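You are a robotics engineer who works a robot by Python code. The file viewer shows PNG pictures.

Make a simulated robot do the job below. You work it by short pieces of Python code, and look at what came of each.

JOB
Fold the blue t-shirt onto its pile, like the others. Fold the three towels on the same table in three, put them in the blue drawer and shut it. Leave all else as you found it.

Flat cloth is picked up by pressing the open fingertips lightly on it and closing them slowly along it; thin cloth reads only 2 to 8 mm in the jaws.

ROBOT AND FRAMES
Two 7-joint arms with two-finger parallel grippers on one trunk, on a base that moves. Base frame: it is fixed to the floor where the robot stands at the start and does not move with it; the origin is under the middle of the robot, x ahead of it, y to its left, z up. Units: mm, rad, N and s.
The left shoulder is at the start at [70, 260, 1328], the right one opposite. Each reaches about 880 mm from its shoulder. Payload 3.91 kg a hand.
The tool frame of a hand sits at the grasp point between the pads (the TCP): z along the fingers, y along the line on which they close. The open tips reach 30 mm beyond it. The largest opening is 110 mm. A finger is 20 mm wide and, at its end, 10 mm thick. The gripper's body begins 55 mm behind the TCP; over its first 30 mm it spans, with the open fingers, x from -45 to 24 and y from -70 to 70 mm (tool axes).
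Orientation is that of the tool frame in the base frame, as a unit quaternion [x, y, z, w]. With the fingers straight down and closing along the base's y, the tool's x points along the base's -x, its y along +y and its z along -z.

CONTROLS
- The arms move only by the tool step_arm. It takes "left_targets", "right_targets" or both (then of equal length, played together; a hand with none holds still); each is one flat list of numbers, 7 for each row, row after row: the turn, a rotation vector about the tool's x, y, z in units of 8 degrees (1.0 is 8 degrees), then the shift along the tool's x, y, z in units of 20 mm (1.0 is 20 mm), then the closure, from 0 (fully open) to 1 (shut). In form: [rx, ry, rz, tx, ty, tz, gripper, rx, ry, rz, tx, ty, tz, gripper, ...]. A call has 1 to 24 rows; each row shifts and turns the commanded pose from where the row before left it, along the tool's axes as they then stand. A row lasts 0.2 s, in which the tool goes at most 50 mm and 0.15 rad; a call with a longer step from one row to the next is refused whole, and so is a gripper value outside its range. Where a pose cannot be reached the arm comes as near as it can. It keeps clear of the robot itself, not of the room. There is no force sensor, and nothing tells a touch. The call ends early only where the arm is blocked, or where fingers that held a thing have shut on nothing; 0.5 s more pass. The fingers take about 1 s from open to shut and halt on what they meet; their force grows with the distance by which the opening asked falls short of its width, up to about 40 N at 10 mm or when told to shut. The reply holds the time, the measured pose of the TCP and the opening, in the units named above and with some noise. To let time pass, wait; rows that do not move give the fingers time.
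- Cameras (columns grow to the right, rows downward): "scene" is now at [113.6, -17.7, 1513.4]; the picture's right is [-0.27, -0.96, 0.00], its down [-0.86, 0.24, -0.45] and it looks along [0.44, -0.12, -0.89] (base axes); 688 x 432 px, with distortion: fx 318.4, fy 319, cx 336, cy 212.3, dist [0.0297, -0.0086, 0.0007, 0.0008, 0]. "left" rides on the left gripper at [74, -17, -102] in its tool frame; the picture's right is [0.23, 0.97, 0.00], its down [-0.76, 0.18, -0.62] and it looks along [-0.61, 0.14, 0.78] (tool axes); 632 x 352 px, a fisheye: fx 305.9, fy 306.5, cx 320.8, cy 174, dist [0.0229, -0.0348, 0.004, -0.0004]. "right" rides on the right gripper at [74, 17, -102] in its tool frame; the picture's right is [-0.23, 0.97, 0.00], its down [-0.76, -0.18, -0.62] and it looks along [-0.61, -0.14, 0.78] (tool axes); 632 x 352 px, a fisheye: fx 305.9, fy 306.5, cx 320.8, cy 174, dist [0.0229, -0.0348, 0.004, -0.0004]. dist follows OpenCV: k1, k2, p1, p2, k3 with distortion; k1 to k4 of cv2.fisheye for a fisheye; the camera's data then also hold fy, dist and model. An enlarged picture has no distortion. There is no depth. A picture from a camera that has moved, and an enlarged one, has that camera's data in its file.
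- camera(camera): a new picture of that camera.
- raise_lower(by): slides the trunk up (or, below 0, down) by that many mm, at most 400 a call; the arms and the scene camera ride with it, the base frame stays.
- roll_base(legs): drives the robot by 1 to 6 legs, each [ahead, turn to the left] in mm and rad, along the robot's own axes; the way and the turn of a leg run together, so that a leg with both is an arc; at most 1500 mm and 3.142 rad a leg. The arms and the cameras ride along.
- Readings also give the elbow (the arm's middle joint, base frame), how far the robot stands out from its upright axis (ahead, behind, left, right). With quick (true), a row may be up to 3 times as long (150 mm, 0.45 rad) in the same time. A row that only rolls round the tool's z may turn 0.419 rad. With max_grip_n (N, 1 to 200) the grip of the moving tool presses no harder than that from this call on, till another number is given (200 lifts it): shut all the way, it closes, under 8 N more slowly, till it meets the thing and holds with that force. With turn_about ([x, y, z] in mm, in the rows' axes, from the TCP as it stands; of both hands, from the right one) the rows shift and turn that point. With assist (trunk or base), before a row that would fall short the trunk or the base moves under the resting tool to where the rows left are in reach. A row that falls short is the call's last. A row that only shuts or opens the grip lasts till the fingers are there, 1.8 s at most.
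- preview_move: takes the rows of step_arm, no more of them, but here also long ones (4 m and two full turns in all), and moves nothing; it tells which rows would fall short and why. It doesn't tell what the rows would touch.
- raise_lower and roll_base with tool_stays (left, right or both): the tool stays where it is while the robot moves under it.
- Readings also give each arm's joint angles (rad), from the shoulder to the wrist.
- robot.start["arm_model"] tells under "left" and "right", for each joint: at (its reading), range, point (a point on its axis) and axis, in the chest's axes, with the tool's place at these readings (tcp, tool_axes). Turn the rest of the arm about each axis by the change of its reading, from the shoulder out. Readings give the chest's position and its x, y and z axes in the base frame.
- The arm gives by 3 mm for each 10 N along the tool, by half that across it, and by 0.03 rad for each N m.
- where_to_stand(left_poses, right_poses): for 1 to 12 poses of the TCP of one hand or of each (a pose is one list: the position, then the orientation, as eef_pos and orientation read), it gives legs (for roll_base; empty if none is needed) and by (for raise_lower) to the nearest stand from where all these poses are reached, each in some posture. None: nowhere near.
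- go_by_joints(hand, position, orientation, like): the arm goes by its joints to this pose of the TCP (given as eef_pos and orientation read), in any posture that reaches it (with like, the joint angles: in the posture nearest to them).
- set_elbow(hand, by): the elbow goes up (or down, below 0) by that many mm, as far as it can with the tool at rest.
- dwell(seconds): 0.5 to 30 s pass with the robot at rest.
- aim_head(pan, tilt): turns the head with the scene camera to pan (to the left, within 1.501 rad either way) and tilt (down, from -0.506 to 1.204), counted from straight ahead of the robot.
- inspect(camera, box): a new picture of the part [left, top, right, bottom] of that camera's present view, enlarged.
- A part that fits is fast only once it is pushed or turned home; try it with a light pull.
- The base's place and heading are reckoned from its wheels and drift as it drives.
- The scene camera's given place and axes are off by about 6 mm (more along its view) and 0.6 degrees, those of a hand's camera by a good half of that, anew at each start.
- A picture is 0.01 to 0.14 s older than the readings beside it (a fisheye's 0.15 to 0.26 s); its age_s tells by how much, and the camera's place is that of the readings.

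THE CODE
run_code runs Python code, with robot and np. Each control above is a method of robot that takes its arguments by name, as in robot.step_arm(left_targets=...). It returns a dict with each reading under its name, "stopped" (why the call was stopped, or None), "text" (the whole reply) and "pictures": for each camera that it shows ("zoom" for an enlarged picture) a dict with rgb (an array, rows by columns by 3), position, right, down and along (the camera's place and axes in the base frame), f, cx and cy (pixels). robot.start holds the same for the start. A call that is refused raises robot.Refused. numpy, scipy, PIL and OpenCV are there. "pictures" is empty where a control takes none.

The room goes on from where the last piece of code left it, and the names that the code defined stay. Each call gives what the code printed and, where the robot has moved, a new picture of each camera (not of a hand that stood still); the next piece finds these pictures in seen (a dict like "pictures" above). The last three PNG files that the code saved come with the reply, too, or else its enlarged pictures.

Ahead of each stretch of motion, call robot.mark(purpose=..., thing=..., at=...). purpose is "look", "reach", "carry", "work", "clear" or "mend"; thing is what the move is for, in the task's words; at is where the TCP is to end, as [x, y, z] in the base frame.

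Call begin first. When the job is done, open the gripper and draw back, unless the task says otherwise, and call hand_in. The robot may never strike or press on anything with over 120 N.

Request:
begin()

```text
The code runs in /workdir/runs/start0.
clock: 0.0
left_eef_pos: [424.3, 169.9, 816.5]
left_orientation: [0.0, 1.0, 0.0, 0.0]
left_width: 110.2
left_joint angles: [0.07, -0.026, -0.23, 1.77, -0.038, -1.845, 0.269]
left_elbow: [127.0, 243.0, 953.0]
right_eef_pos: [544.6, -289.5, 838.3]
right_orientation: [0.0, 1.0, 0.0, 0.0]
right_width: 110.2
right_joint angles: [1.243, 0.539, -1.799, 1.285, -1.11, -0.159, 2.311]
right_elbow: [390.0, -428.0, 1212.0]
trunk travel left (down, up): [-838.0, 102.0]
robot x, y, heading: [-0.9, -1.0, 0.003]
stands out: [610.0, 280.0, 320.0, 510.0]
chest position: [0.2, -0.1, 1328.0]
chest axes: [[1.0, 0.0, -0.0002], [0.0, 1.0, 0.0001], [0.0002, -0.0001, 1.0]]
head pan, tilt: [-0.271, 1.1]
at 0 s; pictures: scene, right, left
```

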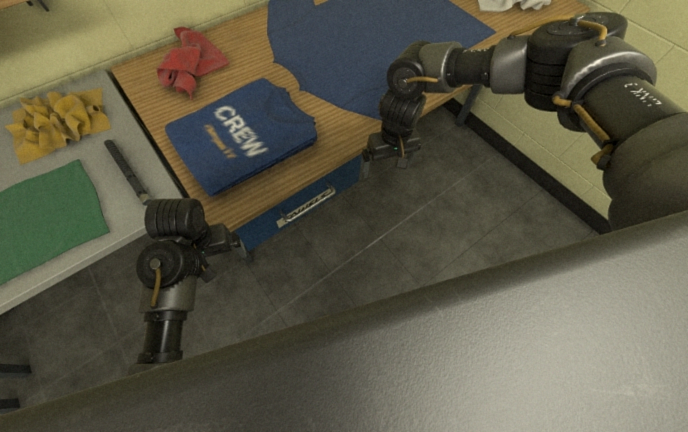

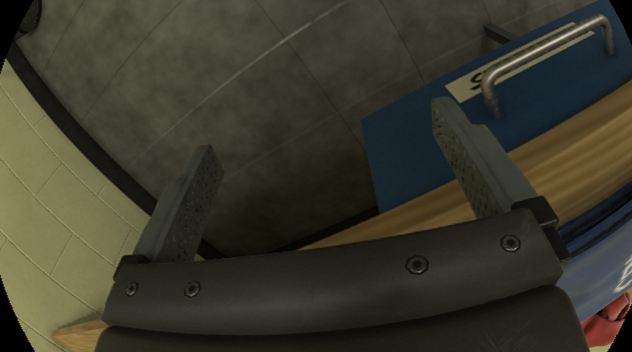

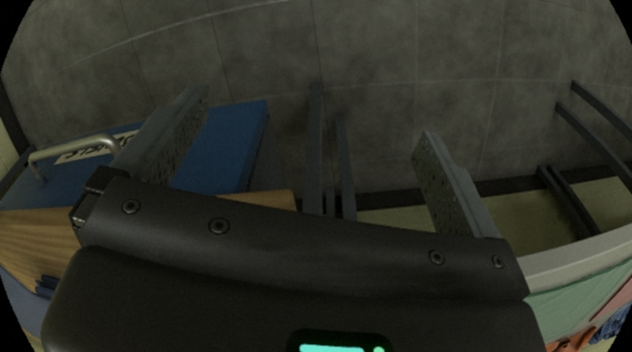

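```python
import json
print(robot.start.keys())
for k,v in robot.start.items():
    if k not in ('pictures','text'): print(k, v)
for c,p in robot.start['pictures'].items():
    print(c,{k:(v if k!='rgb' else v.shape) for k,v in p.items()})
r=robot.inspect(camera='scene', box=[140,0,480,215])
print(r['text'])
```

```text
dict_keys(['stopped', 'text', 'clock', 'left_eef_pos', 'left_orientation', 'left_width', 'left_joint angles', 'left_elbow', 'right_eef_pos', 'right_orientation', 'right_width', 'right_joint angles', 'right_elbow', 'trunk travel left (down, up)', 'robot x, y, heading', 'stands out', 'chest position', 'chest axes', 'head pan, tilt', 'pictures', 'arm_model'])
stopped None
clock 0.0
left_eef_pos [424.3, 169.9, 816.5]
left_orientation [0.0, 1.0, 0.0, 0.0]
left_width 110.2
left_joint angles [0.07, -0.026, -0.23, 1.77, -0.038, -1.845, 0.269]
left_elbow [127.0, 243.0, 953.0]
right_eef_pos [544.6, -289.5, 838.3]
right_orientation [0.0, 1.0, 0.0, 0.0]
right_width 110.2
right_joint angles [1.243, 0.539, -1.799, 1.285, -1.11, -0.159, 2.311]
right_elbow [390.0, -428.0, 1212.0]
trunk travel left (down, up) [-838.0, 102.0]
robot x, y, heading [-0.9, -1.0, 0.003]
stands out [610.0, 280.0, 320.0, 510.0]
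chest position [0.2, -0.1, 1328.0]
chest axes [[1.0, 0.0, -0.0002], [0.0, 1.0, 0.0001], [0.0002, -0.0001, 1.0]]
head pan, tilt [-0.271, 1.1]
arm_model {'left': {'at': [0.07016, -0.02705, -0.23108, 1.76889, -0.0377, -1.84394, 0.26861], 'range': [[-1.15192, 2.96706], [-0.40143, 2.56563], [-2.56563, 2.56563], [0.03491, 2.51327], [-1.46608, 1.46608], [-2.00713, 2.00713], [-3.00197, 3.00197]], 'point': [[69.8, 187.9, 0.1], [69.8, 260.3, 0.1], [77.8, 257.2, -113.1], [126.5, 242.9, -375.0], [352.1, 189.8, -342.3], [424.1, 170.0, -321.4], [424.1, 170.0, -376.4]], 'axis': [[0.0, -1.0, 0.0001], [0.9975, 0.0, 0.0702], [-0.0702, 0.0271, 0.9972], [-0.2303, -0.9731, 0.0103], [-0.2599, 0.0717, 0.963], [-0.2654, -0.9641, 0.0001], [0.0003, 0.0, 1.0]], 'slides': [False, False, False, False, False, False, False], 'tcp': [424.1, 170.0, -511.4], 'tool_axes': [[-1.0, 0.0, 0.0003], [0.0, 1.0, 0.0], [-0.0003, 0.0, -1.0]]}, 'right': {'at': [1.24233, 0.53896, -1.79909, 1.28386, -1.11055, -0.15917, 2.31099], 'range': [[-1.15192, 2.96706], [-0.40143, 2.56563], [-2.56563, 2.56563], [0.03491, 2.51327], [-1.46608, 1.46608], [-2.00713, 2.00713], [-3.00197, 3.00197]], 'point': [[69.8, -187.7, 0.1], [69.8, -260.0, 0.1], [162.0, -318.3, -31.3], [389.6, -428.3, -116.2], [552.7, -298.6, -222.9], [544.4, -289.5, -299.4], [544.4, -289.5, -354.4]], 'axis': [[0.0, -1.0, 0.0001], [-0.3224, -0.0001, -0.9466], [0.8124, -0.5133, -0.2767], [0.424, 0.1943, 0.8846], [0.6659, -0.7289, -0.1591], [0.7383, 0.6745, 0.0001], [-0.0003, 0.0004, -1.0]], 'slides': [False, False, False, False, False, False, False], 'tcp': [544.4, -289.4, -489.4], 'tool_axes': [[-1.0, 0.0, 0.0003], [0.0, 1.0, 0.0004], [-0.0003, 0.0004, -1.0]]}}
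scene {'position': array([ 113.6,  -17.7, 1513.4]), 'right': array([-0.2676, -0.9635,  0.    ]), 'down': array([-0.8586,  0.2385, -0.4538]), 'along': array([ 0.4372, -0.1214, -0.8911]), 'f': 318.4, 'cx': 336.0, 'cy': 212.3, 'fy': 319.0, 'dist': array([ 0.0297, -0.0086,  0.0007,  0.0008,  0.    ]), 'model': 'radial', 'age_s': 0.044, 'rgb': (432, 688, 3)}
right {'position': array([ 470.6, -272.4,  939.6]), 'right': array([2.270e-01, 9.739e-01, 1.000e-04]), 'down': array([ 0.7622, -0.1777,  0.6225]), 'along': array([ 0.6062, -0.1412, -0.7826]), 'f': 305.9, 'cx': 320.8, 'cy': 174.0, 'fy': 306.5, 'dist': array([ 0.0229, -0.0348,  0.004 , -0.0004]), 'model': 'fisheye', 'age_s': 0.177, 'rgb': (352, 632, 3)}
left {'position': array([350.7, 152.9, 918.2]), 'right': array([-0.2273,  0.9738, -0.    ]), 'down': array([0.7622, 0.1779, 0.6225]), 'along': array([ 0.6061,  0.1414, -0.7827]), 'f': 305.9, 'cx': 320.8, 'cy': 174.0, 'fy': 306.5, 'dist': array([ 0.0229, -0.0348,  0.004 , -0.0004]), 'model': 'fisheye', 'age_s': 0.194, 'rgb': (352, 632, 3)}
2.04 times; it has an f, cx and cy of its own
at 0 s; pictures: 002_zoom.png
```

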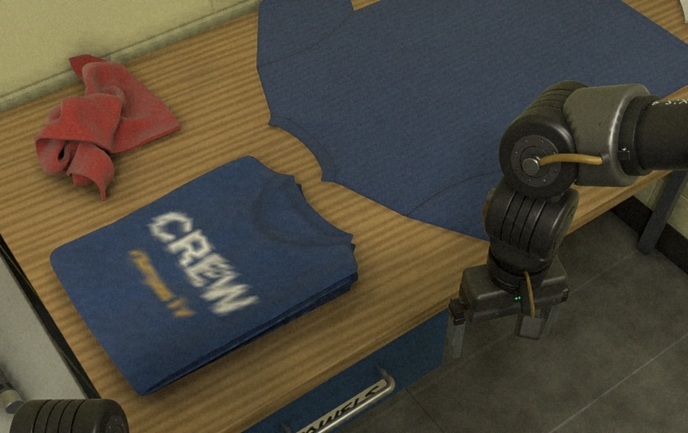

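```python
robot.mark(purpose='look', thing='the table with the t-shirt and towels', at=[544.6,-289.5,838.3])
r=robot.aim_head(pan=-0.55, tilt=0.72)
print(r['text'])
```

```text
clock: 1.2
left_eef_pos: [424.4, 169.9, 816.5]
left_orientation: [0.0, 1.0, 0.0, 0.0]
left_width: 110.2
left_joint angles: [0.07, -0.026, -0.23, 1.77, -0.038, -1.845, 0.269]
left_elbow: [127.0, 243.0, 953.0]
right_eef_pos: [544.6, -289.5, 838.3]
right_orientation: [0.0, 1.0, 0.0, 0.0]
right_width: 110.2
right_joint angles: [1.243, 0.539, -1.799, 1.285, -1.11, -0.159, 2.311]
right_elbow: [390.0, -428.0, 1212.0]
trunk travel left (down, up): [-838.0, 102.0]
robot x, y, heading: [-0.9, -1.0, 0.003]
stands out: [610.0, 280.0, 320.0, 510.0]
chest position: [0.2, -0.1, 1328.0]
chest axes: [[1.0, 0.0, -0.0002], [0.0, 1.0, 0.0001], [0.0002, -0.0001, 1.0]]
head pan, tilt: [-0.55, 0.721]
at 1 s; pictures: scene
```

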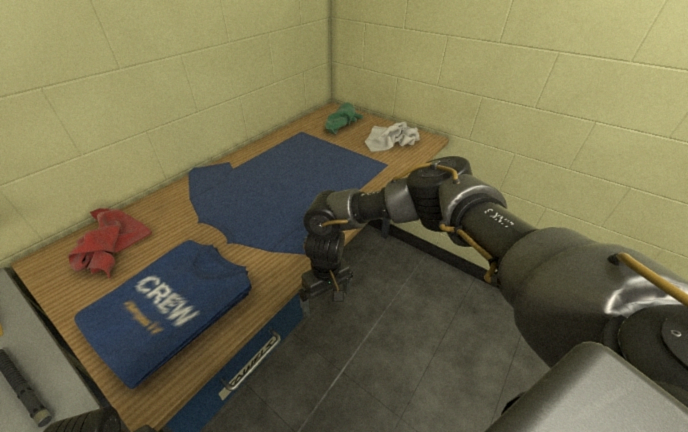

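```python
from PIL import Image
import cv2
def save(p,name,scale=1):
    im=Image.fromarray(p['rgb'] if isinstance(p,dict) else p)
    if scale!=1: im=im.resize((int(im.width*scale),int(im.height*scale)),Image.LANCZOS)
    im.save(name)
S0=seen['scene']
def zoom(box,cam='scene'):
    return robot.inspect(camera=cam, box=list(box))['pictures']['zoom']
z1=zoom([300,85,460,185]); z2=zoom([40,190,190,290]); z3=zoom([170,110,410,270])
print({k:v for k,v in z1.items() if k!='rgb'})
```

```text
{'position': array([ 125.7,  -46.3, 1543. ]), 'right': array([-0.5226, -0.8526,  0.    ]), 'down': array([-0.5627,  0.3449, -0.7513]), 'along': array([ 0.6405, -0.3927, -0.66  ]), 'f': 1375.1, 'cx': 155.3, 'cy': 548.5, 'age_s': 0.025}
at 1 s; pictures: 005_zoom.png, 006_zoom.png, 007_zoom.png
```

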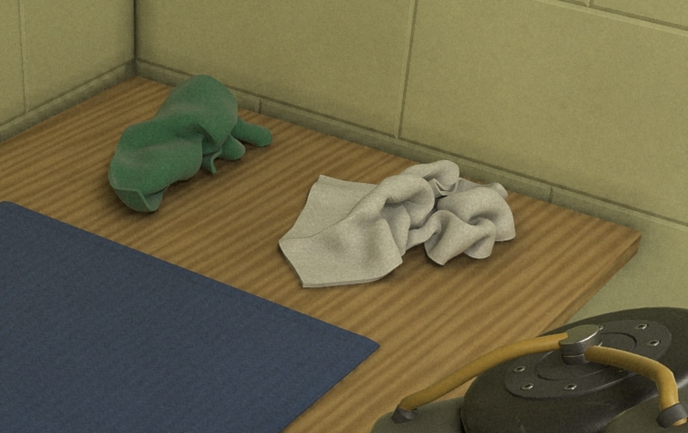

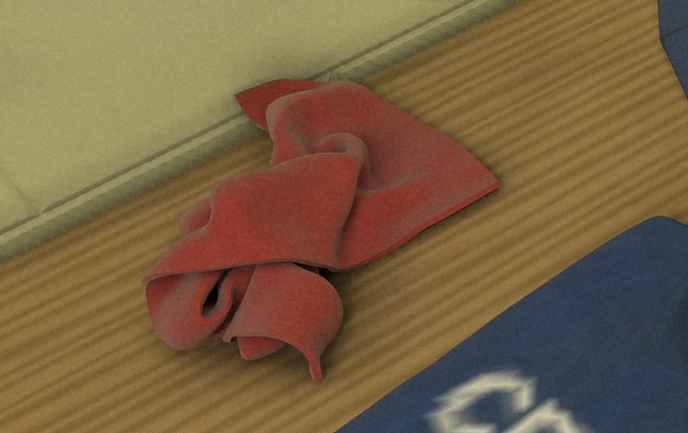

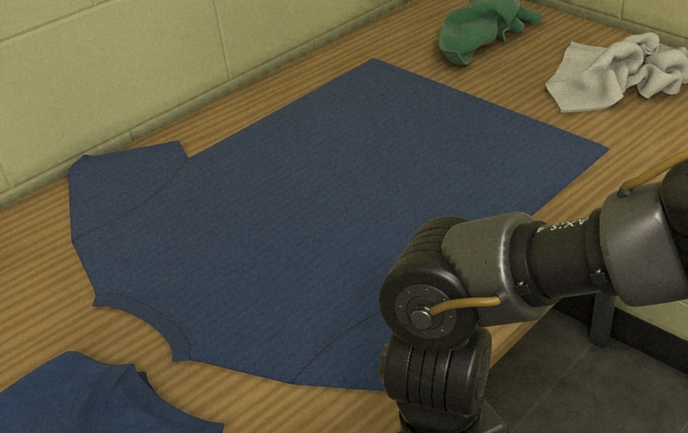

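```python
from scipy.spatial.transform import Rotation as Rot
np.set_printoptions(precision=1,suppress=True,linewidth=160)
def camK(p):
    return np.array([[p['f'],0,p['cx']],[0,p.get('fy',p['f']),p['cy']],[0,0,1.]])
def camR(p): return np.array([p['right'],p['down'],p['along']],float)
def rays(p,uv):
    uv=np.array(uv,float).reshape(-1,1,2); K=camK(p)
    m=p.get('model')
    if m=='fisheye': n=cv2.fisheye.undistortPoints(uv,K,np.array(p['dist'],float).reshape(4,1))
    elif m=='radial': n=cv2.undistortPoints(uv,K,np.array(p['dist'],float))
    else: n=(uv-[p['cx'],p['cy']])/p['f']
    n=n.reshape(-1,2); d=np.c_[n,np.ones(len(n))]@camR(p)
    return d/np.linalg.norm(d,axis=1,keepdims=True)
def onz(p,uv,z):
    d=rays(p,uv); o=np.array(p['position'],float)
    t=(z-o[2])/d[:,2]
    return o+d*t[:,None]
def proj(p,P):
    P=np.array(P,float).reshape(-1,3); c=(P-p['position'])@camR(p).T
    m=p.get('model'); K=camK(p)
    if m=='fisheye':
        r=np.hypot(c[:,0],c[:,1]); th=np.arctan2(r,c[:,2]); k=p['dist']
        td=th*(1+k[0]*th**2+k[1]*th**4+k[2]*th**6+k[3]*th**8); s=td/np.maximum(r,1e-9)
        x=c[:,0]*s;y=c[:,1]*s; bad=th>1.45
    else:
        z=np.maximum(c[:,2],1e-6);x=c[:,0]/z;y=c[:,1]/z; bad=c[:,2]<=0
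        if m=='radial':
            k1,k2,p1,p2,k3=p['dist']; r2=x*x+y*y; bad=bad|(r2>2.5); r2=np.minimum(r2,3)
            f=1+k1*r2+k2*r2**2+k3*r2**3
            x,y=x*f+2*p1*x*y+p2*(r2+2*x*x), y*f+p1*(r2+2*y*y)+2*p2*x*y
    uv=np.c_[K[0,0]*x+K[0,2],K[1,1]*y+K[1,2]]; uv[bad]=-1e4
    return uv
def tri(obs):
    A=np.zeros((3,3));b=np.zeros(3)
    for p,uv in obs:
        d=rays(p,[uv])[0];M=np.eye(3)-np.outer(d,d);A+=M;b+=M@p['position']
    X=np.linalg.solve(A,b)
    return X,[float(np.linalg.norm(proj(p,X)[0]-uv)) for p,uv in obs]
def ortho(p,z,xr,yr,s=1.0,grid=100,name=None,marks=()):
    # picture: up=+x, left=+y ; s px per mm
    xs=np.arange(xr[1],xr[0],-1/s); ys=np.arange(yr[1],yr[0],-1/s)
    Y,X=np.meshgrid(ys,xs); P=np.c_[X.ravel(),Y.ravel(),np.full(X.size,z)]
    ps=p if isinstance(p,list) else [p]; im=None
    for q in ps:
        uv=proj(q,P).astype(np.float32).reshape(X.shape+(2,))
        w=cv2.remap(q['rgb'],uv[...,0],uv[...,1],cv2.INTER_CUBIC)
        h_,w_=q['rgb'].shape[:2]
        ok=(uv[...,0]>=1)&(uv[...,0]<w_-2)&(uv[...,1]>=1)&(uv[...,1]<h_-2)
        if im is None: im=np.zeros_like(w)
        im[ok]=w[ok]
    raw=im.copy()
    if grid:
        ov=im.copy()
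        for x in range(int(np.ceil(xr[0]/grid))*grid,int(xr[1])+1,grid):
            r=int((xr[1]-x)*s); cv2.line(ov,(0,r),(im.shape[1],r),(255,255,255),1)
        for y in range(int(np.ceil(yr[0]/grid))*grid,int(yr[1])+1,grid):
            c=int((yr[1]-y)*s); cv2.line(ov,(c,0),(c,im.shape[0]),(255,255,255),1)
        im=cv2.addWeighted(ov,.25,im,.75,0)
        for x in range(int(np.ceil(xr[0]/grid))*grid,int(xr[1])+1,grid):
            cv2.putText(im,str(x),(2,int((xr[1]-x)*s)-2),0,.38,(255,255,0),1)
        for y in range(int(np.ceil(yr[0]/grid))*grid,int(yr[1])+1,grid):
            cv2.putText(im,str(y),(int((yr[1]-y)*s)+2,10),0,.38,(0,255,255),1)
    for m in marks:
        cv2.drawMarker(im,(int((yr[1]-m[1])*s),int((xr[1]-m[0])*s)),(255,0,255),cv2.MARKER_CROSS,10,1)
    if name: Image.fromarray(im).save(name)
    return raw
P0=robot.start['pictures']
save(P0['scene'],'a.png',2); save(P0['left'],'b.png',2); save(P0['right'],'c.png',2)
```

```text
at 1 s; pictures: a.png, b.png, c.png
```

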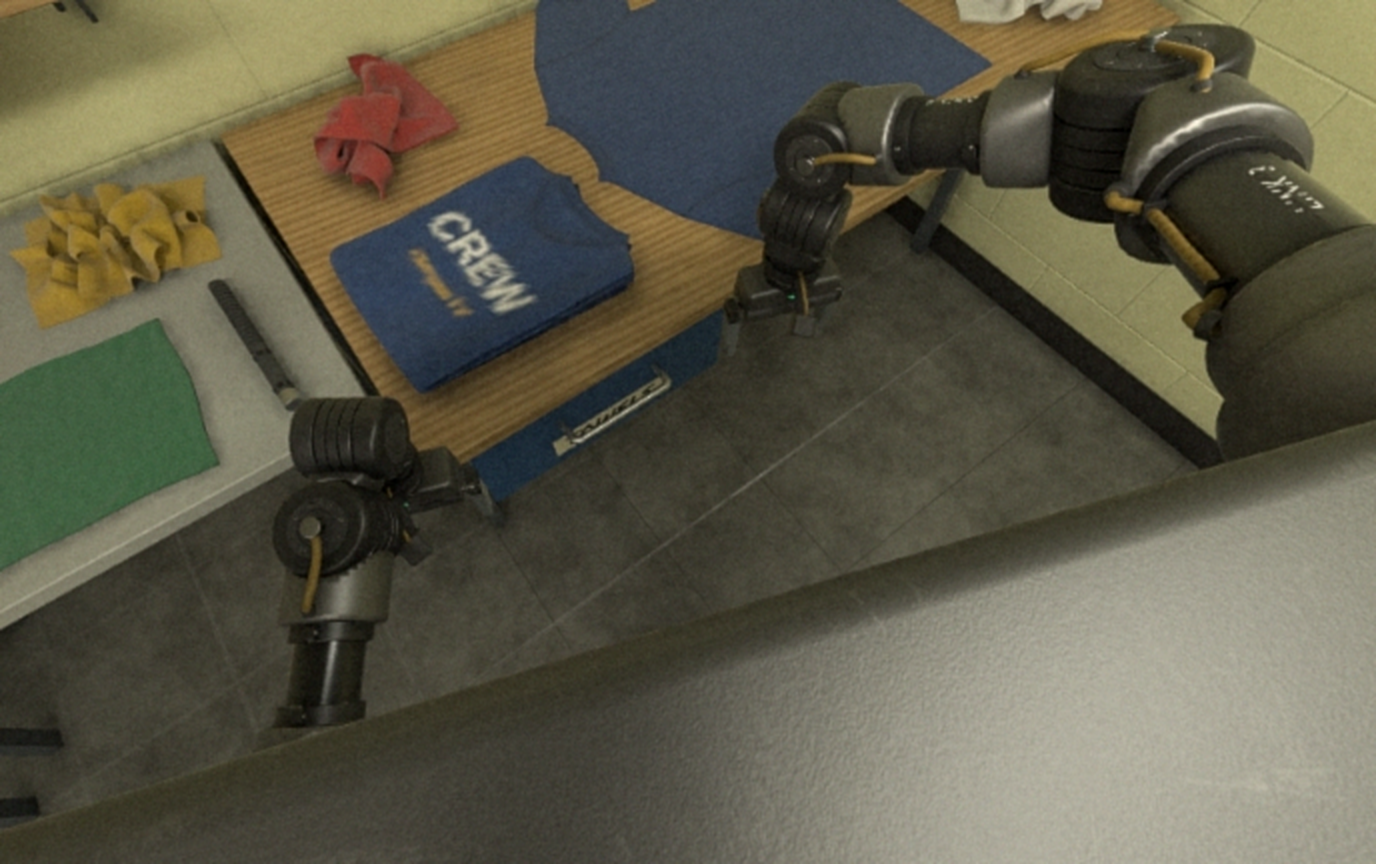

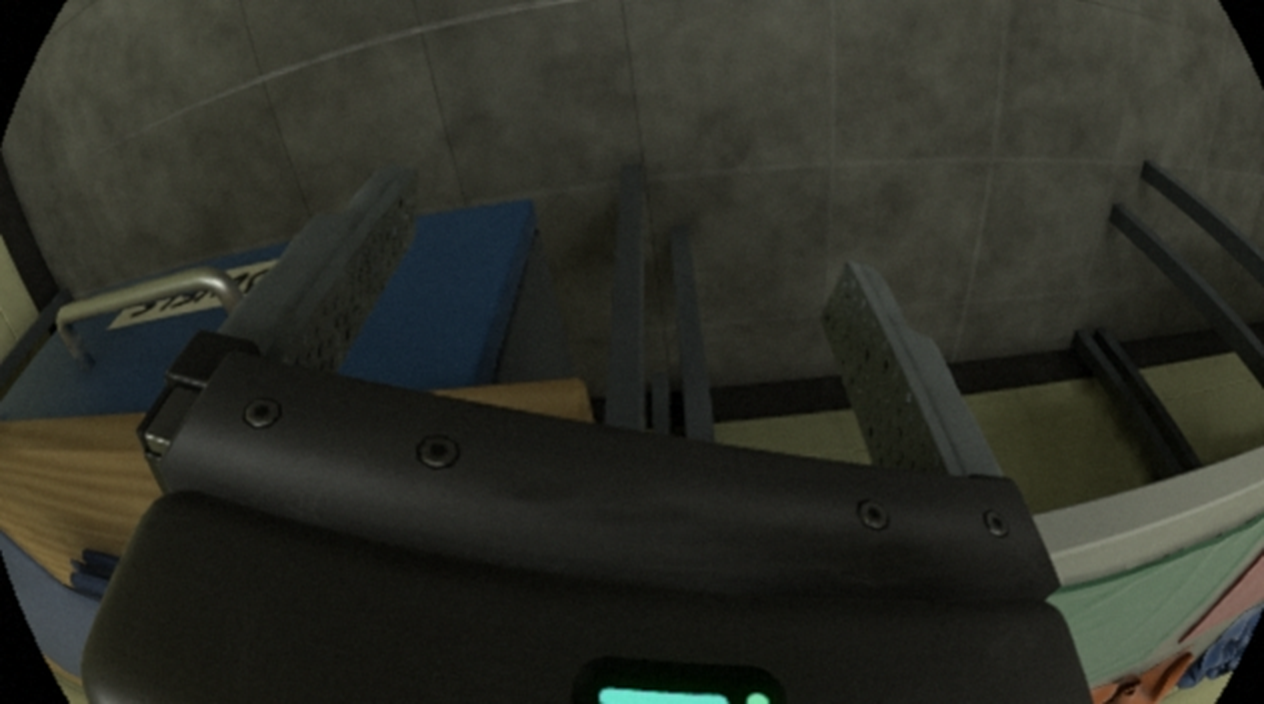

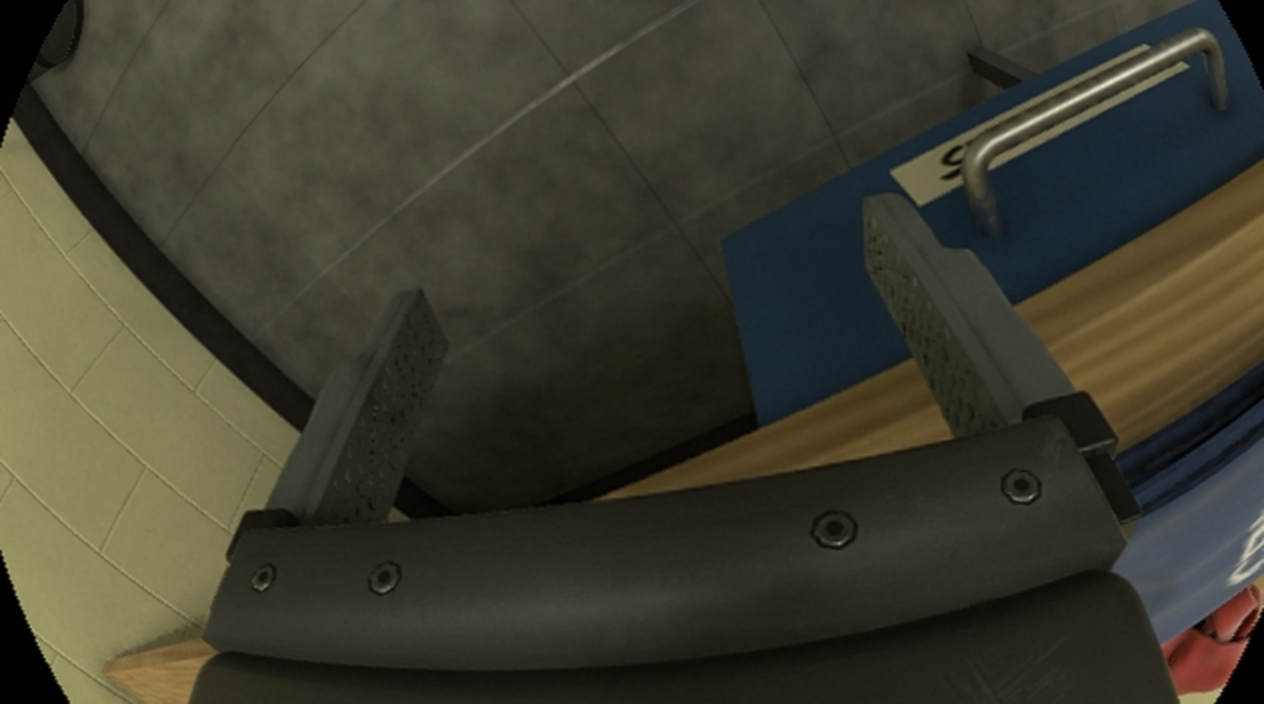

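```python
h=lambda u,v:(u/2-.25,v/2-.25)
print('handle right foot', tri([(P0['left'],h(90,362)),(P0['right'],h(990,232)),(P0['scene'],h(659,372))]))
print('handle left foot', tri([(P0['right'],h(1221,108)),(P0['scene'],h(566,425))]))
print('drawer BL', tri([(P0['left'],h(533,201)),(P0['scene'],h(497,502))]))
print('drawer BR', tri([(P0['right'],h(722,241)),(P0['scene'],h(716,365))]))
print('label R', tri([(P0['right'],h(921,205)),(P0['left'],h(108,328))]))
print('table far right corner', tri([(P0['right'],h(104,668)),(S0,(448.6,139))]))
print('shirt corners', tri([(P0['scene'],h(990,64)),(S0,(388,165))]))
for z in (700,750,800):
    print(z, onz(P0['scene'],[h(219,138),h(460,462),h(720,309),h(1177,15),h(990,64)],z))
```

```text
handle right foot (array([ 605. , -139.8,  710.8]), [4.523368871014532, 12.27763673680913, 3.4569823353686786])
handle left foot (array([557.2,  19. , 705.1]), [5.258471505244987, 1.940100649219004])
drawer BL (array([468.8, 132.9, 682.9]), [2.9845274466663003, 0.9548270150615638])
drawer BR (array([ 702.8, -263.5,  519. ]), [1.9295590080358052, 0.8039464744874744])
label R (array([ 614.5, -163.6,  671. ]), [5.030745374490514, 3.6443592585117237])
table far right corner (array([  996. , -1210.3,   805.2]), [3.769778898468956, 2.46765364351607])
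shirt corners (array([1015.6, -856.1,  779.8]), [0.4796038419110235, 0.36601994605299176])
700 [[ 1300.6   512.5   700. ]
 [  536.4   171.2   700. ]
 [  690.4  -255.6   700. ]
 [ 1149.5 -1386.2   700. ]
 [ 1115.6  -946.5   700. ]]
750 [[ 1227.6   479.9   750. ]
 [  510.4   159.6   750. ]
 [  654.9  -241.    750. ]
 [ 1085.8 -1302.1   750. ]
 [ 1054.   -889.4   750. ]]
800 [[ 1154.7   447.3   800. ]
 [  484.5   148.    800. ]
 [  619.5  -226.4   800. ]
 [ 1022.1 -1217.9   800. ]
 [  992.4  -832.3   800. ]]
at 1 s; pictures: none, as the robot has not moved
```

```python
_=ortho([P0['scene'],S0],790,(300,1800),(-1400,700),s=0.6,name='a.png')
_=ortho([P0['scene']],790,(300,1800),(-1400,700),s=0.6,name='b.png')
```

```text
at 1 s; pictures: a.png, b.png
```

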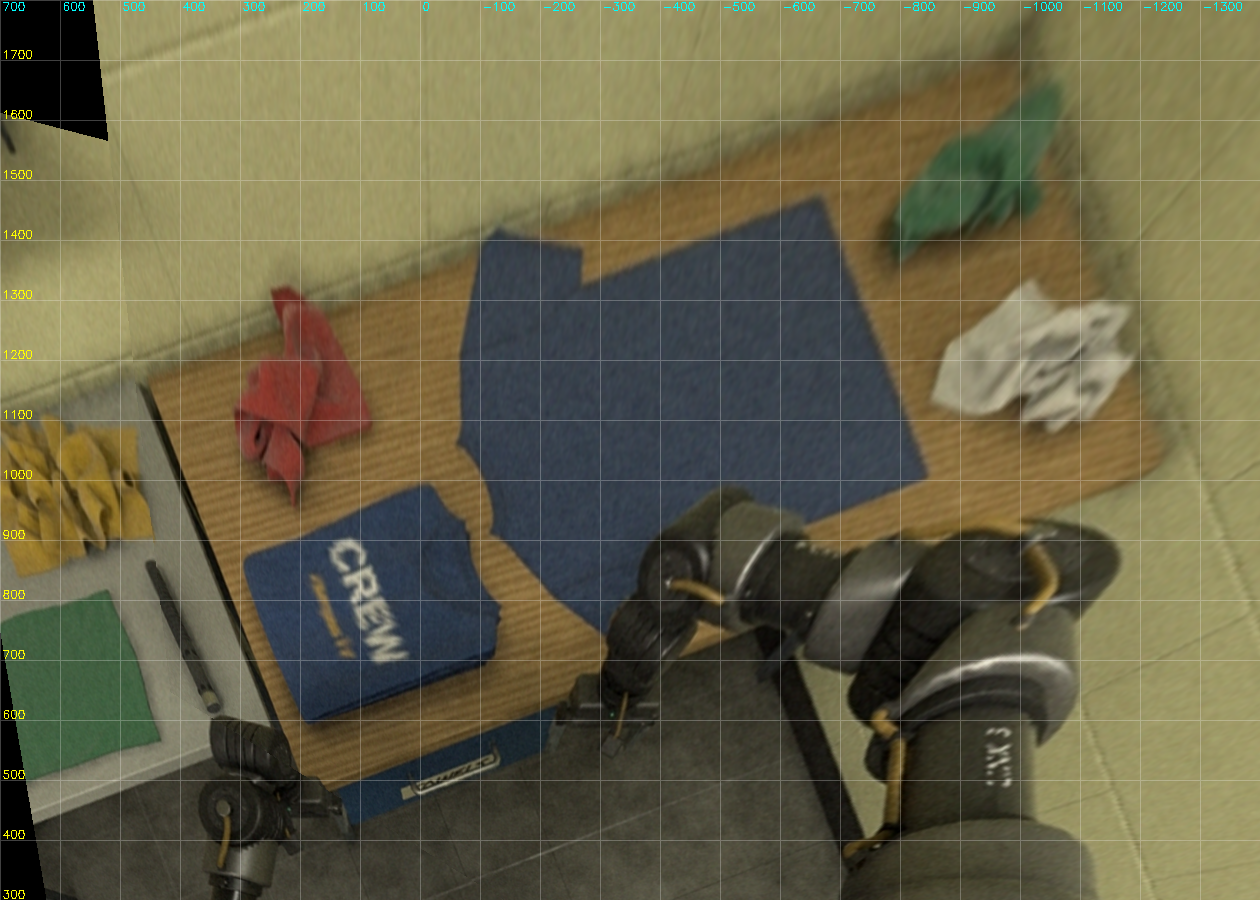

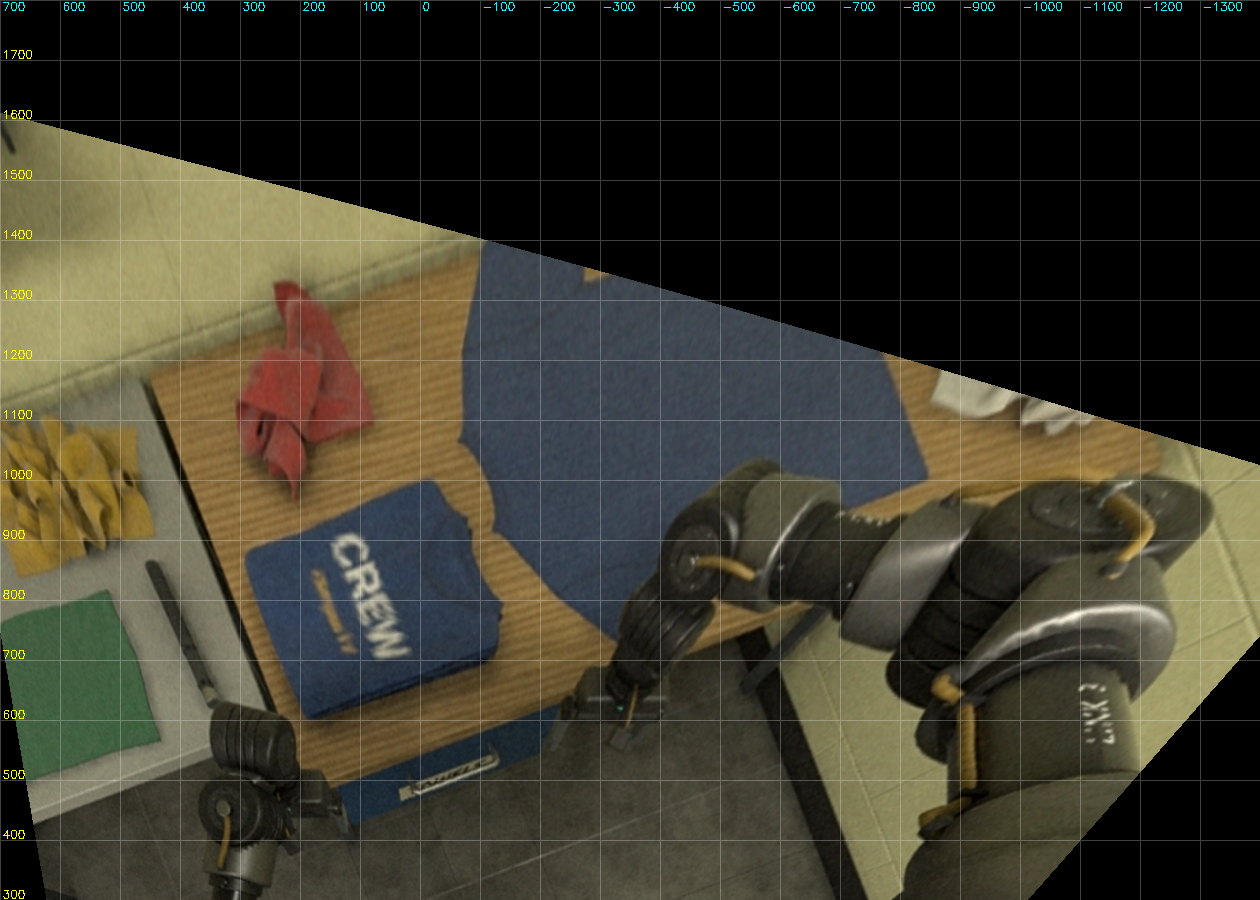

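```python
import time
from scipy.spatial.transform import Slerp
TH=np.radians(21.0)
def Rz(a): return Rot.from_euler('z',a)
def W(p): return Rz(TH).apply(np.array(p,float))      # table frame -> base frame
def T(p): return Rz(-TH).apply(np.array(p,float))     # base -> table frame
ST={}
def upd(r):
    for k,v in r.items():
        if k not in('pictures','text'): ST[k]=v
    return r
upd(robot.start)
CMD={h_:dict(p=np.array(ST[h_+'_eef_pos'],float),R=Rot.from_quat(ST[h_+'_orientation']),g=0.0) for h_ in('left','right')}
def sync(hands=('left','right')):
    for h_ in hands:
        CMD[h_]['p']=np.array(ST[h_+'_eef_pos'],float); CMD[h_]['R']=Rot.from_quat(ST[h_+'_orientation'])
DOWN=Rot.from_quat([0,1,0,0])
def ori(yaw=0,fwd=0,side=0,frame=None):
    # fingers down, turned by yaw (deg) about z; then fingers leaned to +u by fwd and to +v by side (deg); table frame
    a=TH if frame is None else frame
    return Rz(a)*Rot.from_rotvec(np.radians([side,-fwd,0]))*Rz(np.radians(yaw))*DOWN
def mkrows(h_,poses):
    p,R=CMD[h_]['p'],CMD[h_]['R']; rows=[]
    for (q,S,g) in poses:
        rv=(R.inv()*S).as_rotvec()/np.radians(8); t=R.inv().apply(q-p)/20
        rows+= [*map(float,rv),*map(float,t),float(np.clip(g,0,1))]; p,R=q,S
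    return rows
r=robot.preview_move(left_targets=mkrows('left',[(np.array([400,300,1020.]),ori(-90,frame=0),0.5)]),right_targets=mkrows('right',[(np.array([400,-300,1020.]),ori(90,frame=0),.5)]))
print(r['text']); print(r.keys())
for x in (300,250,200,150,100,50):
    r=robot.preview_move(left_targets=mkrows('left',[(np.array([424,50,720.]),DOWN,0),(np.array([x,0,720.]),DOWN,0)]))
    print(x,r['text'])
print(onz(P0['right'],[(20,15),(40,5)],0), onz(P0['right'],[(20,15)],800))
```

```text
left hand would fall short: row 1 (row 1: the arm would meet the robot's body; short by 238.0 mm and 1.536 rad; another posture of the arm reaches the last pose; with assist the robot looks for a place from which the rows are in reach)
dict_keys(['stopped', 'text', 'left hand would fall short', 'pictures'])
300 every row is in reach
250 every row is in reach
200 every row is in reach
150 every row is in reach
100 every row is in reach
50 every row is in reach
[[   76.6 -1484.2     0. ]
 [  124.3 -1323.3     0. ]] [[ 412.1 -452.4  800. ]]
at 1 s; pictures: scene
```

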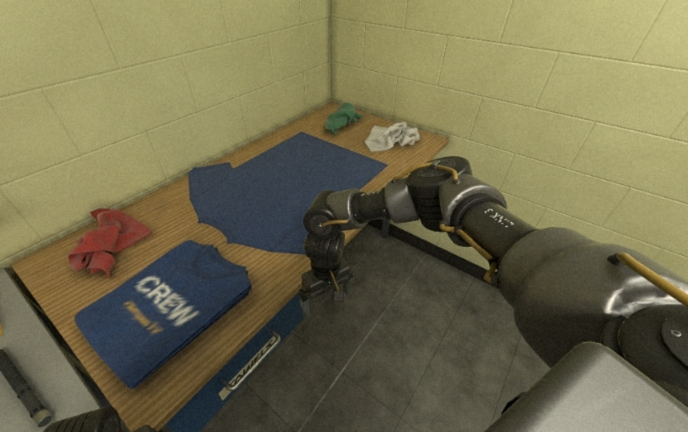

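```python
AM=robot.start['arm_model']
from scipy.optimize import least_squares
def _rod(a,t):
    K=np.array([[0,-a[2],a[1]],[a[2],0,-a[0]],[-a[1],a[0],0]]); return np.eye(3)+np.sin(t)*K+(1-np.cos(t))*K@K
AMn={h_:dict(at=np.array(m['at']),pt=np.array(m['point']),ax=np.array(m['axis'])/np.linalg.norm(m['axis'],axis=1,keepdims=True),tcp=np.array(m['tcp']),R=np.array(m['tool_axes']).T,rng=np.array(m['range'])) for h_,m in AM.items()}
def fk(h_,q):
    m=AMn[h_]; R=np.eye(3); t=np.zeros(3); pts=[]
    for i in range(7):
        pts.append(R@m['pt'][i]+t)
        Ri=_rod(m['ax'][i],q[i]-m['at'][i]); ti=m['pt'][i]-Ri@m['pt'][i]
        t=R@ti+t; R=R@Ri
    return R@m['tcp']+t, R@m['R'], np.array(pts)
def ik(h_,p,Rm,q0,wq=0.5,margin=0.03):
    m=AMn[h_]; lo=m['rng'][:,0]+margin; hi=m['rng'][:,1]-margin
    def f(q):
        a,b,_=fk(h_,q); return np.r_[a-p,300*Rot.from_matrix(b.T@Rm).as_rotvec(),wq*(q-q0)]
    s=least_squares(f,np.clip(q0,lo+1e-4,hi-1e-4),bounds=(lo,hi),max_nfev=60)
    return s.x,np.linalg.norm(s.fun[:6])
for x in (0,-50,-100,-150):
    r=robot.preview_move(left_targets=mkrows('left',[(np.array([424,50,720.]),DOWN,0),(np.array([100,0,720.]),DOWN,0),(np.array([x,0,720.]),DOWN,0)]))
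    print(x,r['text'])
qr=np.array(ST['right_joint angles']); 
for h_,sg in (('left',1),('right',-1)):
    print(h_,fk(h_,np.zeros(7))[2],fk(h_,np.zeros(7))[1])
np.set_printoptions(precision=2)
for h_,sg in (('left',1),('right',-1)):
  for q0 in (np.array(ST[h_+'_joint angles']),):
    q,e=ik(h_,np.array([400,sg*300,1020-1328.]),ori(-90*sg,frame=0).as_matrix(),q0); print(h_,q,e,fk(h_,q)[2][3])
def path(a,b,Ra,Rb,n):
    s=Slerp([0,1],Rot.concatenate([Ra,Rb])); return [(a+(b-a)*t,s(t),0.5) for t in np.linspace(0,1,n+1)[1:]]
for z in (900,950,1000):
  for x,y in ((400,300),(450,350),(500,330)):
    r=robot.preview_move(left_targets=mkrows('left',path(CMD['left']['p'],np.array([x,y,z*1.]),DOWN,ori(-90,frame=0),12)),right_targets=mkrows('right',path(CMD['right']['p'],np.array([x,-y,z*1.]),DOWN,ori(90,frame=0),12)))
    print(z,x,y,r['text'])
```

```text
0 left hand would fall short: row 3 (row 3: the arm would meet the robot's body; short by 44.0 mm and 0.0 rad; no clear posture reaches the last pose from here; it does with the base -100.0 mm ahead and 0.0 to the left; it does with the tool turned by [-0.367, 0.367, 0.0] rad about the base axes; with assist the robot looks for a place from which the rows are in reach)
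-50 left hand would fall short: row 3 (row 3: the arm would meet the robot's body; short by 94.0 mm and 0.0 rad; no clear posture reaches the last pose from here; it does with the base -100.0 mm ahead and 0.0 to the left; with assist the robot looks for a place from which the rows are in reach)
-100 left hand would fall short: row 3 (row 3: the arm would meet the robot's body; short by 144.0 mm and 0.0 rad; no clear posture reaches the last pose from here; it does with the base 200.0 mm ahead and 0.0 to the left; with assist the robot looks for a place from which the rows are in reach)
-150 left hand would fall short: row 3 (row 3: the arm would meet the robot's body; short by 194.0 mm and 0.0 rad; no clear posture reaches the last pose from here; it does with the base 100.0 mm ahead and 0.0 to the left; with assist the robot looks for a place from which the rows are in reach)
left [[  69.8  187.9    0.1]
 [  69.8  260.3    0.1]
 [  69.8  260.3 -113.4]
 [ 100.9  260.2 -378.4]
 [  70.   260.2 -610.4]
 [  70.   260.2 -687.9]
 [  70.   260.2 -742.9]] [[-1.  0.  0.]
 [ 0.  1. -0.]
 [-0. -0. -1.]]
right [[  69.8 -187.7    0.1]
 [  69.8 -260.     0.1]
 [  69.8 -260.1 -113.4]
 [ 100.9 -260.1 -378.3]
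 [  69.9 -260.1 -610.3]
 [  69.9 -260.1 -687.8]
 [  69.8 -260.2 -742.8]] [[-1.  0.  0.]
 [ 0.  1. -0.]
 [-0. -0. -1.]]
left [-0.01 -0.01  0.12  2.27 -0.01 -1.98 -1.69] 116.87871081602444 [  96.5   262.11 -378.72]
right [ 1.6   0.84 -1.79  2.26 -1.4  -0.11  1.4 ] 0.0014368258185530475 [ 343.99 -522.57    1.02]
900 400 300 left hand would fall short: row 1, 2, 3, 4, 5, 6, 7, 8, 9, 10, 11, 12 (row 1: the arm would meet the robot's body; short by 10.0 mm and 0.105 rad; another posture of the arm reaches the last pose; with assist the robot looks for a place from which the rows are in reach)
900 450 350 left hand would fall short: row 1, 2, 3, 4, 5, 6, 7, 8, 9, 10, 11, 12 (row 1: the arm would meet the robot's body; short by 13.0 mm and 0.105 rad; another posture of the arm reaches the last pose; with assist the robot looks for a place from which the rows are in reach)
900 500 330 left hand would fall short: row 1, 2, 3, 4, 5, 6, 7, 8, 9, 10, 11, 12 (row 1: the arm would meet the robot's body; short by 12.0 mm and 0.105 rad; another posture of the arm reaches the last pose; with assist the robot looks for a place from which the rows are in reach)
950 400 300 left hand would fall short: row 1, 2, 3, 4, 5, 6, 7, 8, 9, 10, 11, 12 (row 1: the arm would meet the robot's body; short by 12.0 mm and 0.105 rad; another posture of the arm reaches the last pose; with assist the robot looks for a place from which the rows are in reach)
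950 450 350 left hand would fall short: row 1, 2, 3, 4, 5, 6, 7, 8, 9, 10, 11, 12 (row 1: the arm would meet the robot's body; short by 14.0 mm and 0.105 rad; another posture of the arm reaches the last pose; with assist the robot looks for a place from which the rows are in reach)
950 500 330 left hand would fall short: row 1, 2, 3, 4, 5, 6, 7, 8, 9, 10, 11, 12 (row 1: the arm would meet the robot's body; short by 14.0 mm and 0.105 rad; another posture of the arm reaches the last pose; with assist the robot looks for a place from which the rows are in reach)
1000 400 300 left hand would fall short: row 1, 2, 3, 4, 5, 6, 7, 8, 9, 10, 11, 12 (row 1: the arm would meet the robot's body; short by 15.0 mm and 0.105 rad; another posture of the arm reaches the last pose; with assist the robot looks for a place from which the rows are in reach)
1000 450 350 left hand would fall short: row 1, 2, 3, 4, 5, 6, 7, 8, 9, 10, 11, 12 (row 1: the arm would meet the robot's body; short by 17.0 mm and 0.105 rad; another posture of the arm reaches the last pose; with assist the robot looks for a place from which the rows are in reach)
1000 500 330 left hand would fall short: row 1, 2, 3, 4, 5, 6, 7, 8, 9, 10, 11, 12 (row 1: the arm would meet the robot's body; short by 17.0 mm and 0.105 rad; another posture of the arm reaches the last pose; with assist the robot looks for a place from which the rows are in reach)
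at 1 s; pictures: scene
```

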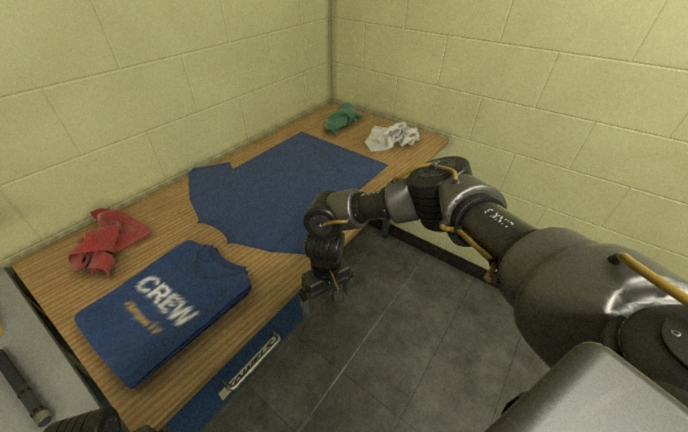

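```python
import re
def pv(**k):
    r=robot.preview_move(**k); return r['text'].split('\n')[0] if 'short' not in r['text'] else re.sub(r'; with assist.*','',r['text'])
for tgt,R_ in (([424,170,900],DOWN),([424,250,816],DOWN),([424,170,816],ori(-90,frame=0)),([424,170,816],ori(90,frame=0)),([400,330,980],ori(-90,20,frame=0)),([400,330,980],ori(0,20,frame=0)),([400,330,980],ori(0,0,frame=0)),([400,330,980],ori(90,0,frame=0)),([400,330,980],ori(-90,0,-20,frame=0))):
    print(tgt,pv(left_targets=mkrows('left',path(CMD['left']['p'],np.array(tgt,float),DOWN,R_,12))))
# self-motion of left arm
q=np.array(ST['left_joint angles']);p=fk('left',q)[0]
for j2 in np.arange(0,1.0,0.1):
    m=AMn['left']
    def f(x):
        a,b,_=fk('left',x); return np.r_[a-p,300*Rot.from_matrix(b.T@DOWN.as_matrix()).as_rotvec(),100*(x[1]-j2)]
    s=least_squares(f,q); q=s.x; print(q,np.linalg.norm(s.fun),fk('left',q)[2][3]+[0,0,1328])
```

```text
[424, 170, 900] left hand would fall short: row 5, 6, 7, 8, 9, 10, 11, 12 (row 5: the arm would meet the robot's body; short by 7.0 mm and 0.0 rad; another posture of the arm reaches the last pose
[424, 250, 816] left hand would fall short: row 10, 11, 12 (row 10: the arm would meet the robot's body; short by 6.0 mm and 0.0 rad; another posture of the arm reaches the last pose
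[424, 170, 816] left hand would fall short: row 1, 2, 3, 4, 5, 6, 7, 8, 9, 10, 11, 12 (row 1: the arm would meet the robot's body; short by 0.0 mm and 0.052 rad; another posture of the arm reaches the last pose
[424, 170, 816] every row is in reach
[400, 330, 980] left hand would fall short: row 1, 2, 3, 4, 5, 6, 7, 8, 9, 10, 11, 12 (row 1: the arm would meet the robot's body; short by 13.0 mm and 0.087 rad; another posture of the arm reaches the last pose
[400, 330, 980] left hand would fall short: row 3, 4, 5, 6, 7, 8, 9, 10, 11, 12 (row 3: the arm would meet the robot's body; short by 19.0 mm and 0.035 rad; another posture of the arm reaches the last pose
[400, 330, 980] left hand would fall short: row 1, 2, 3, 4, 5, 6, 7, 8, 9, 10, 11, 12 (row 1: the arm would meet the robot's body; short by 10.0 mm and 0.0 rad; another posture of the arm reaches the last pose
[400, 330, 980] left hand would fall short: row 4, 5, 6, 7, 8, 9, 10, 11, 12 (row 4: joint 6 at its end (1 is at the shoulder); short by 6.0 mm and 0.035 rad; another posture of the arm reaches the last pose
[400, 330, 980] left hand would fall short: row 1, 2, 3, 4, 5, 6, 7, 8, 9, 10, 11, 12 (row 1: the arm would meet the robot's body; short by 14.0 mm and 0.105 rad; another posture of the arm reaches the last pose
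[ 0.08 -0.   -0.28  1.77  0.08 -1.84  0.21] 1.183144960890452e-13 [128.59 251.56 953.02]
[ 0.14  0.1  -0.51  1.75  0.56 -1.86 -0.04] 1.8480408219399755e-13 [147.7  282.94 957.11]
[ 0.27  0.2  -0.81  1.69  1.12 -1.94 -0.32] 2.0624980783842005e-13 [189.89 313.44 971.77]
[ 0.57  0.3  -1.37  1.54  1.83 -2.22 -0.56] 8.929546715958084e-14 [ 276.49  343.1  1020.46]
[ 0.68  0.32 -1.55  1.52  1.98 -2.32 -0.55] 8.799167512182754 [ 301.25  348.53 1040.24]
[ 0.67  0.33 -1.55  1.54  1.97 -2.32 -0.54] 18.313546914136325 [ 300.4   351.98 1040.64]
[ 0.67  0.33 -1.55  1.56  1.97 -2.32 -0.54] 27.836804570644706 [ 299.57  355.33 1041.06]
[ 0.67  0.34 -1.55  1.57  1.96 -2.31 -0.53] 37.368213029934964 [ 298.75  358.6  1041.51]
[ 0.67  0.35 -1.55  1.59  1.96 -2.31 -0.52] 46.90713562384129 [ 297.94  361.79 1041.97]
[ 0.67  0.36 -1.55  1.6   1.95 -2.3  -0.51] 56.45301091793998 [ 297.14  364.91 1042.46]
at 1 s; pictures: scene
```

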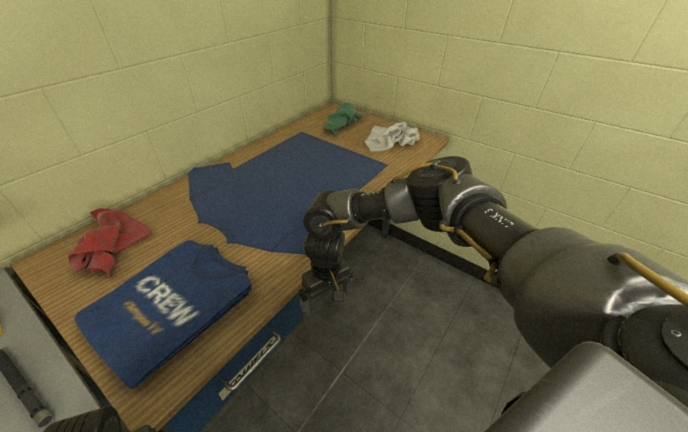

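```python
def fkJ(h_,q):
    m=AMn[h_]; R=np.eye(3); t=np.zeros(3); pts=[];axs=[]
    for i in range(7):
        pts.append(R@m['pt'][i]+t); axs.append(R@m['ax'][i])
        Ri=_rod(m['ax'][i],q[i]-m['at'][i]); ti=m['pt'][i]-Ri@m['pt'][i]
        t=R@ti+t; R=R@Ri
    p=R@m['tcp']+t; pts=np.array(pts);axs=np.array(axs)
    return p,R@m['R'],np.r_[np.cross(axs,p-pts).T,300*axs.T],pts
def ik2(h_,p,Rm,q0,n=60,margin=0.05):
    m=AMn[h_]; lo=m['rng'][:,0]+margin; hi=m['rng'][:,1]-margin; q=np.clip(np.array(q0,float),lo,hi)
    for i in range(n):
        a,b,J,_=fkJ(h_,q); e=np.r_[p-a,300*cv2.Rodrigues(Rm@b.T)[0].ravel()]
        if np.linalg.norm(e)<0.5: break
        free=np.ones(7,bool)
        for _ in range(3):
            Jf=J*free; dq=Jf.T@np.linalg.solve(Jf@Jf.T+200*np.eye(6),e)
            bad=((q<=lo+1e-6)&(dq<0))|((q>=hi-1e-6)&(dq>0))
            if not bad.any():break
            free&=~bad
        dq*=min(1,0.3/max(1e-9,np.abs(dq).max())); q=np.clip(q+dq,lo,hi)
    return q,np.linalg.norm(e)
qB={'right':np.array([1.24,0.9,-1.6,1.5,-1.2,-0.1,0.8]),'left':np.array([1.24,0.9,1.6,1.5,1.2,-0.1,-0.8])}
print(fk('left',qB['left'])[:2],fk('right',qB['right'])[:2])
for fw in (0,25,45):
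  print('fwd',fw)
  for dz in (-100,-200,-300,-400,-500,-600):
    s=''
    for x in range(200,950,50):
        q,e=ik2('right',np.array([x,-300,dz*1.]),ori(90,fw,frame=0).as_matrix(),qB['right'])
        s+='%4d'%x if e<1 else '   .'
    print(dz,s)
```

```text
(array([  -6.46,  830.17, -247.24]), array([[ 0.87, -0.11, -0.47],
       [ 0.04, -0.95,  0.3 ],
       [-0.48, -0.28, -0.83]])) (array([ 509.  , -397.5 , -424.12]), array([[-0.23, -0.97,  0.01],
       [-0.97,  0.23,  0.1 ],
       [-0.1 ,  0.01, -0.99]]))
fwd 0
-100    .   .   .   . 400 450 500 550 600 650   .   .   .   .   .
-200    .   .   .   . 400 450 500 550 600 650 700   .   .   .   .
-300    .   .   . 350 400 450 500 550 600 650 700   .   .   .   .
-400    .   . 300 350 400 450 500 550 600 650   .   .   .   .   .
-500  200 250 300 350 400 450 500 550 600 650   .   .   .   .   .
-600  200 250 300 350 400 450 500 550 600   .   .   .   .   .   .
fwd 25
-100    .   .   .   .   . 450 500 550 600 650 700 750 800   .   .
-200    .   .   .   .   . 450 500 550 600 650 700 750 800   .   .
-300    .   .   .   .   . 450 500 550 600 650 700 750 800   .   .
-400    .   .   . 350 400 450 500 550 600 650 700 750   .   .   .
-500  200 250 300 350 400 450 500 550 600 650 700 750   .   .   .
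-600  200 250 300 350 400 450 500 550 600 650   .   .   .   .   .
fwd 45
-100    .   .   .   .   .   . 500 550 600 650 700 750 800 850   .
-200    .   .   .   .   .   . 500 550 600 650 700 750 800 850   .
-300    .   .   .   .   . 450 500 550 600 650 700 750 800 850   .
-400    .   .   . 350 400 450 500 550 600 650 700 750 800   .   .
-500  200 250 300 350 400 450 500 550 600 650 700 750   .   .   .
-600  200 250 300 350 400 450 500 550 600 650 700   .   .   .   .
at 1 s; pictures: none, as the robot has not moved
```

```python
print(fk('left',qB['right'])[:2])
qB['left']=qB['right'].copy()
for yaw in (-90,):
  for s7 in (1,-1):
    q0=qB['right'].copy(); q0[6]*=s7
    q,e=ik2('left',np.array([430,330,1000-1328.]),ori(yaw,frame=0).as_matrix(),q0); print(q,e,fk('left',q)[2][3])
qa=np.array(ST['left_joint angles'])
for t in np.linspace(0,1,11):
    a,b,pts=fk('left',qa+(q-qa)*t); print(a+[0,0,1328],T(a+30*b[:,2]+[0,0,1328]),b[:,2],pts[3]+[0,0,1328])
d=rays(P0['scene'],[(344,295),(200,340)]);print(onz(P0['scene'],[(344,295),(200,340)],790))
```

```text
(array([ 509.01,  397.64, -424.27]), array([[-0.23,  0.97,  0.01],
       [ 0.97,  0.23, -0.1 ],
       [-0.1 , -0.01, -0.99]]))
[ 1.51  0.9  -1.73  2.09 -1.41 -0.13  1.19] 0.021240977015323903 [329.61 536.51 -20.34]
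[ 1.51  0.9  -1.72  2.09 -1.41 -0.13  1.19] 0.0017294351821233128 [329.47 536.58 -21.16]
[424.06 170.92 816.79] [457.14   7.63 786.79] [-0.  0. -1.] [126.45 243.33 952.97]
[509.01 151.58 876.3 ] [539.25 -43.52 848.04] [ 0.33  0.03 -0.94] [178.28 273.8  964.41]
[564.72 119.72 939.08] [586.26 -97.74 914.82] [ 0.59 -0.03 -0.81] [226.58 304.47 985.04]
[590.5   84.31 990.9 ] [ 600.11 -145.13  970.79] [ 0.73 -0.16 -0.67] [ 269.52  335.22 1013.91]
[ 592.07   56.45 1022.22] [ 590.72 -176.14 1004.68] [ 0.75 -0.31 -0.58] [ 305.51  365.92 1049.71]
[ 578.29   46.5  1030.95] [ 571.41 -183.2  1013.53] [ 0.69 -0.43 -0.58] [ 333.25  396.39 1090.85]
[ 557.17   61.51 1022.24] [ 553.61 -161.91 1002.66] [ 0.59 -0.48 -0.65] [ 351.78  426.42 1135.47]
[ 533.09  103.33 1005.84] [ 542.97 -111.9   982.78] [ 0.46 -0.44 -0.77] [ 360.53  455.76 1181.53]
[505.99 168.17 992.25] [538.26 -37.02 965.65] [ 0.33 -0.33 -0.89] [ 359.4   484.12 1226.87]
[472.79 247.47 989.23] [533.15  55.05 960.11] [ 0.17 -0.17 -0.97] [ 348.76  511.18 1269.32]
[ 430.  330. 1000.] [519.7  153.98 970.  ] [-0. -0. -1.] [ 329.47  536.58 1306.84]
[[263.15 -77.83 790.  ]
 [255.5  239.87 790.  ]]
at 1 s; pictures: none, as the robot has not moved
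```

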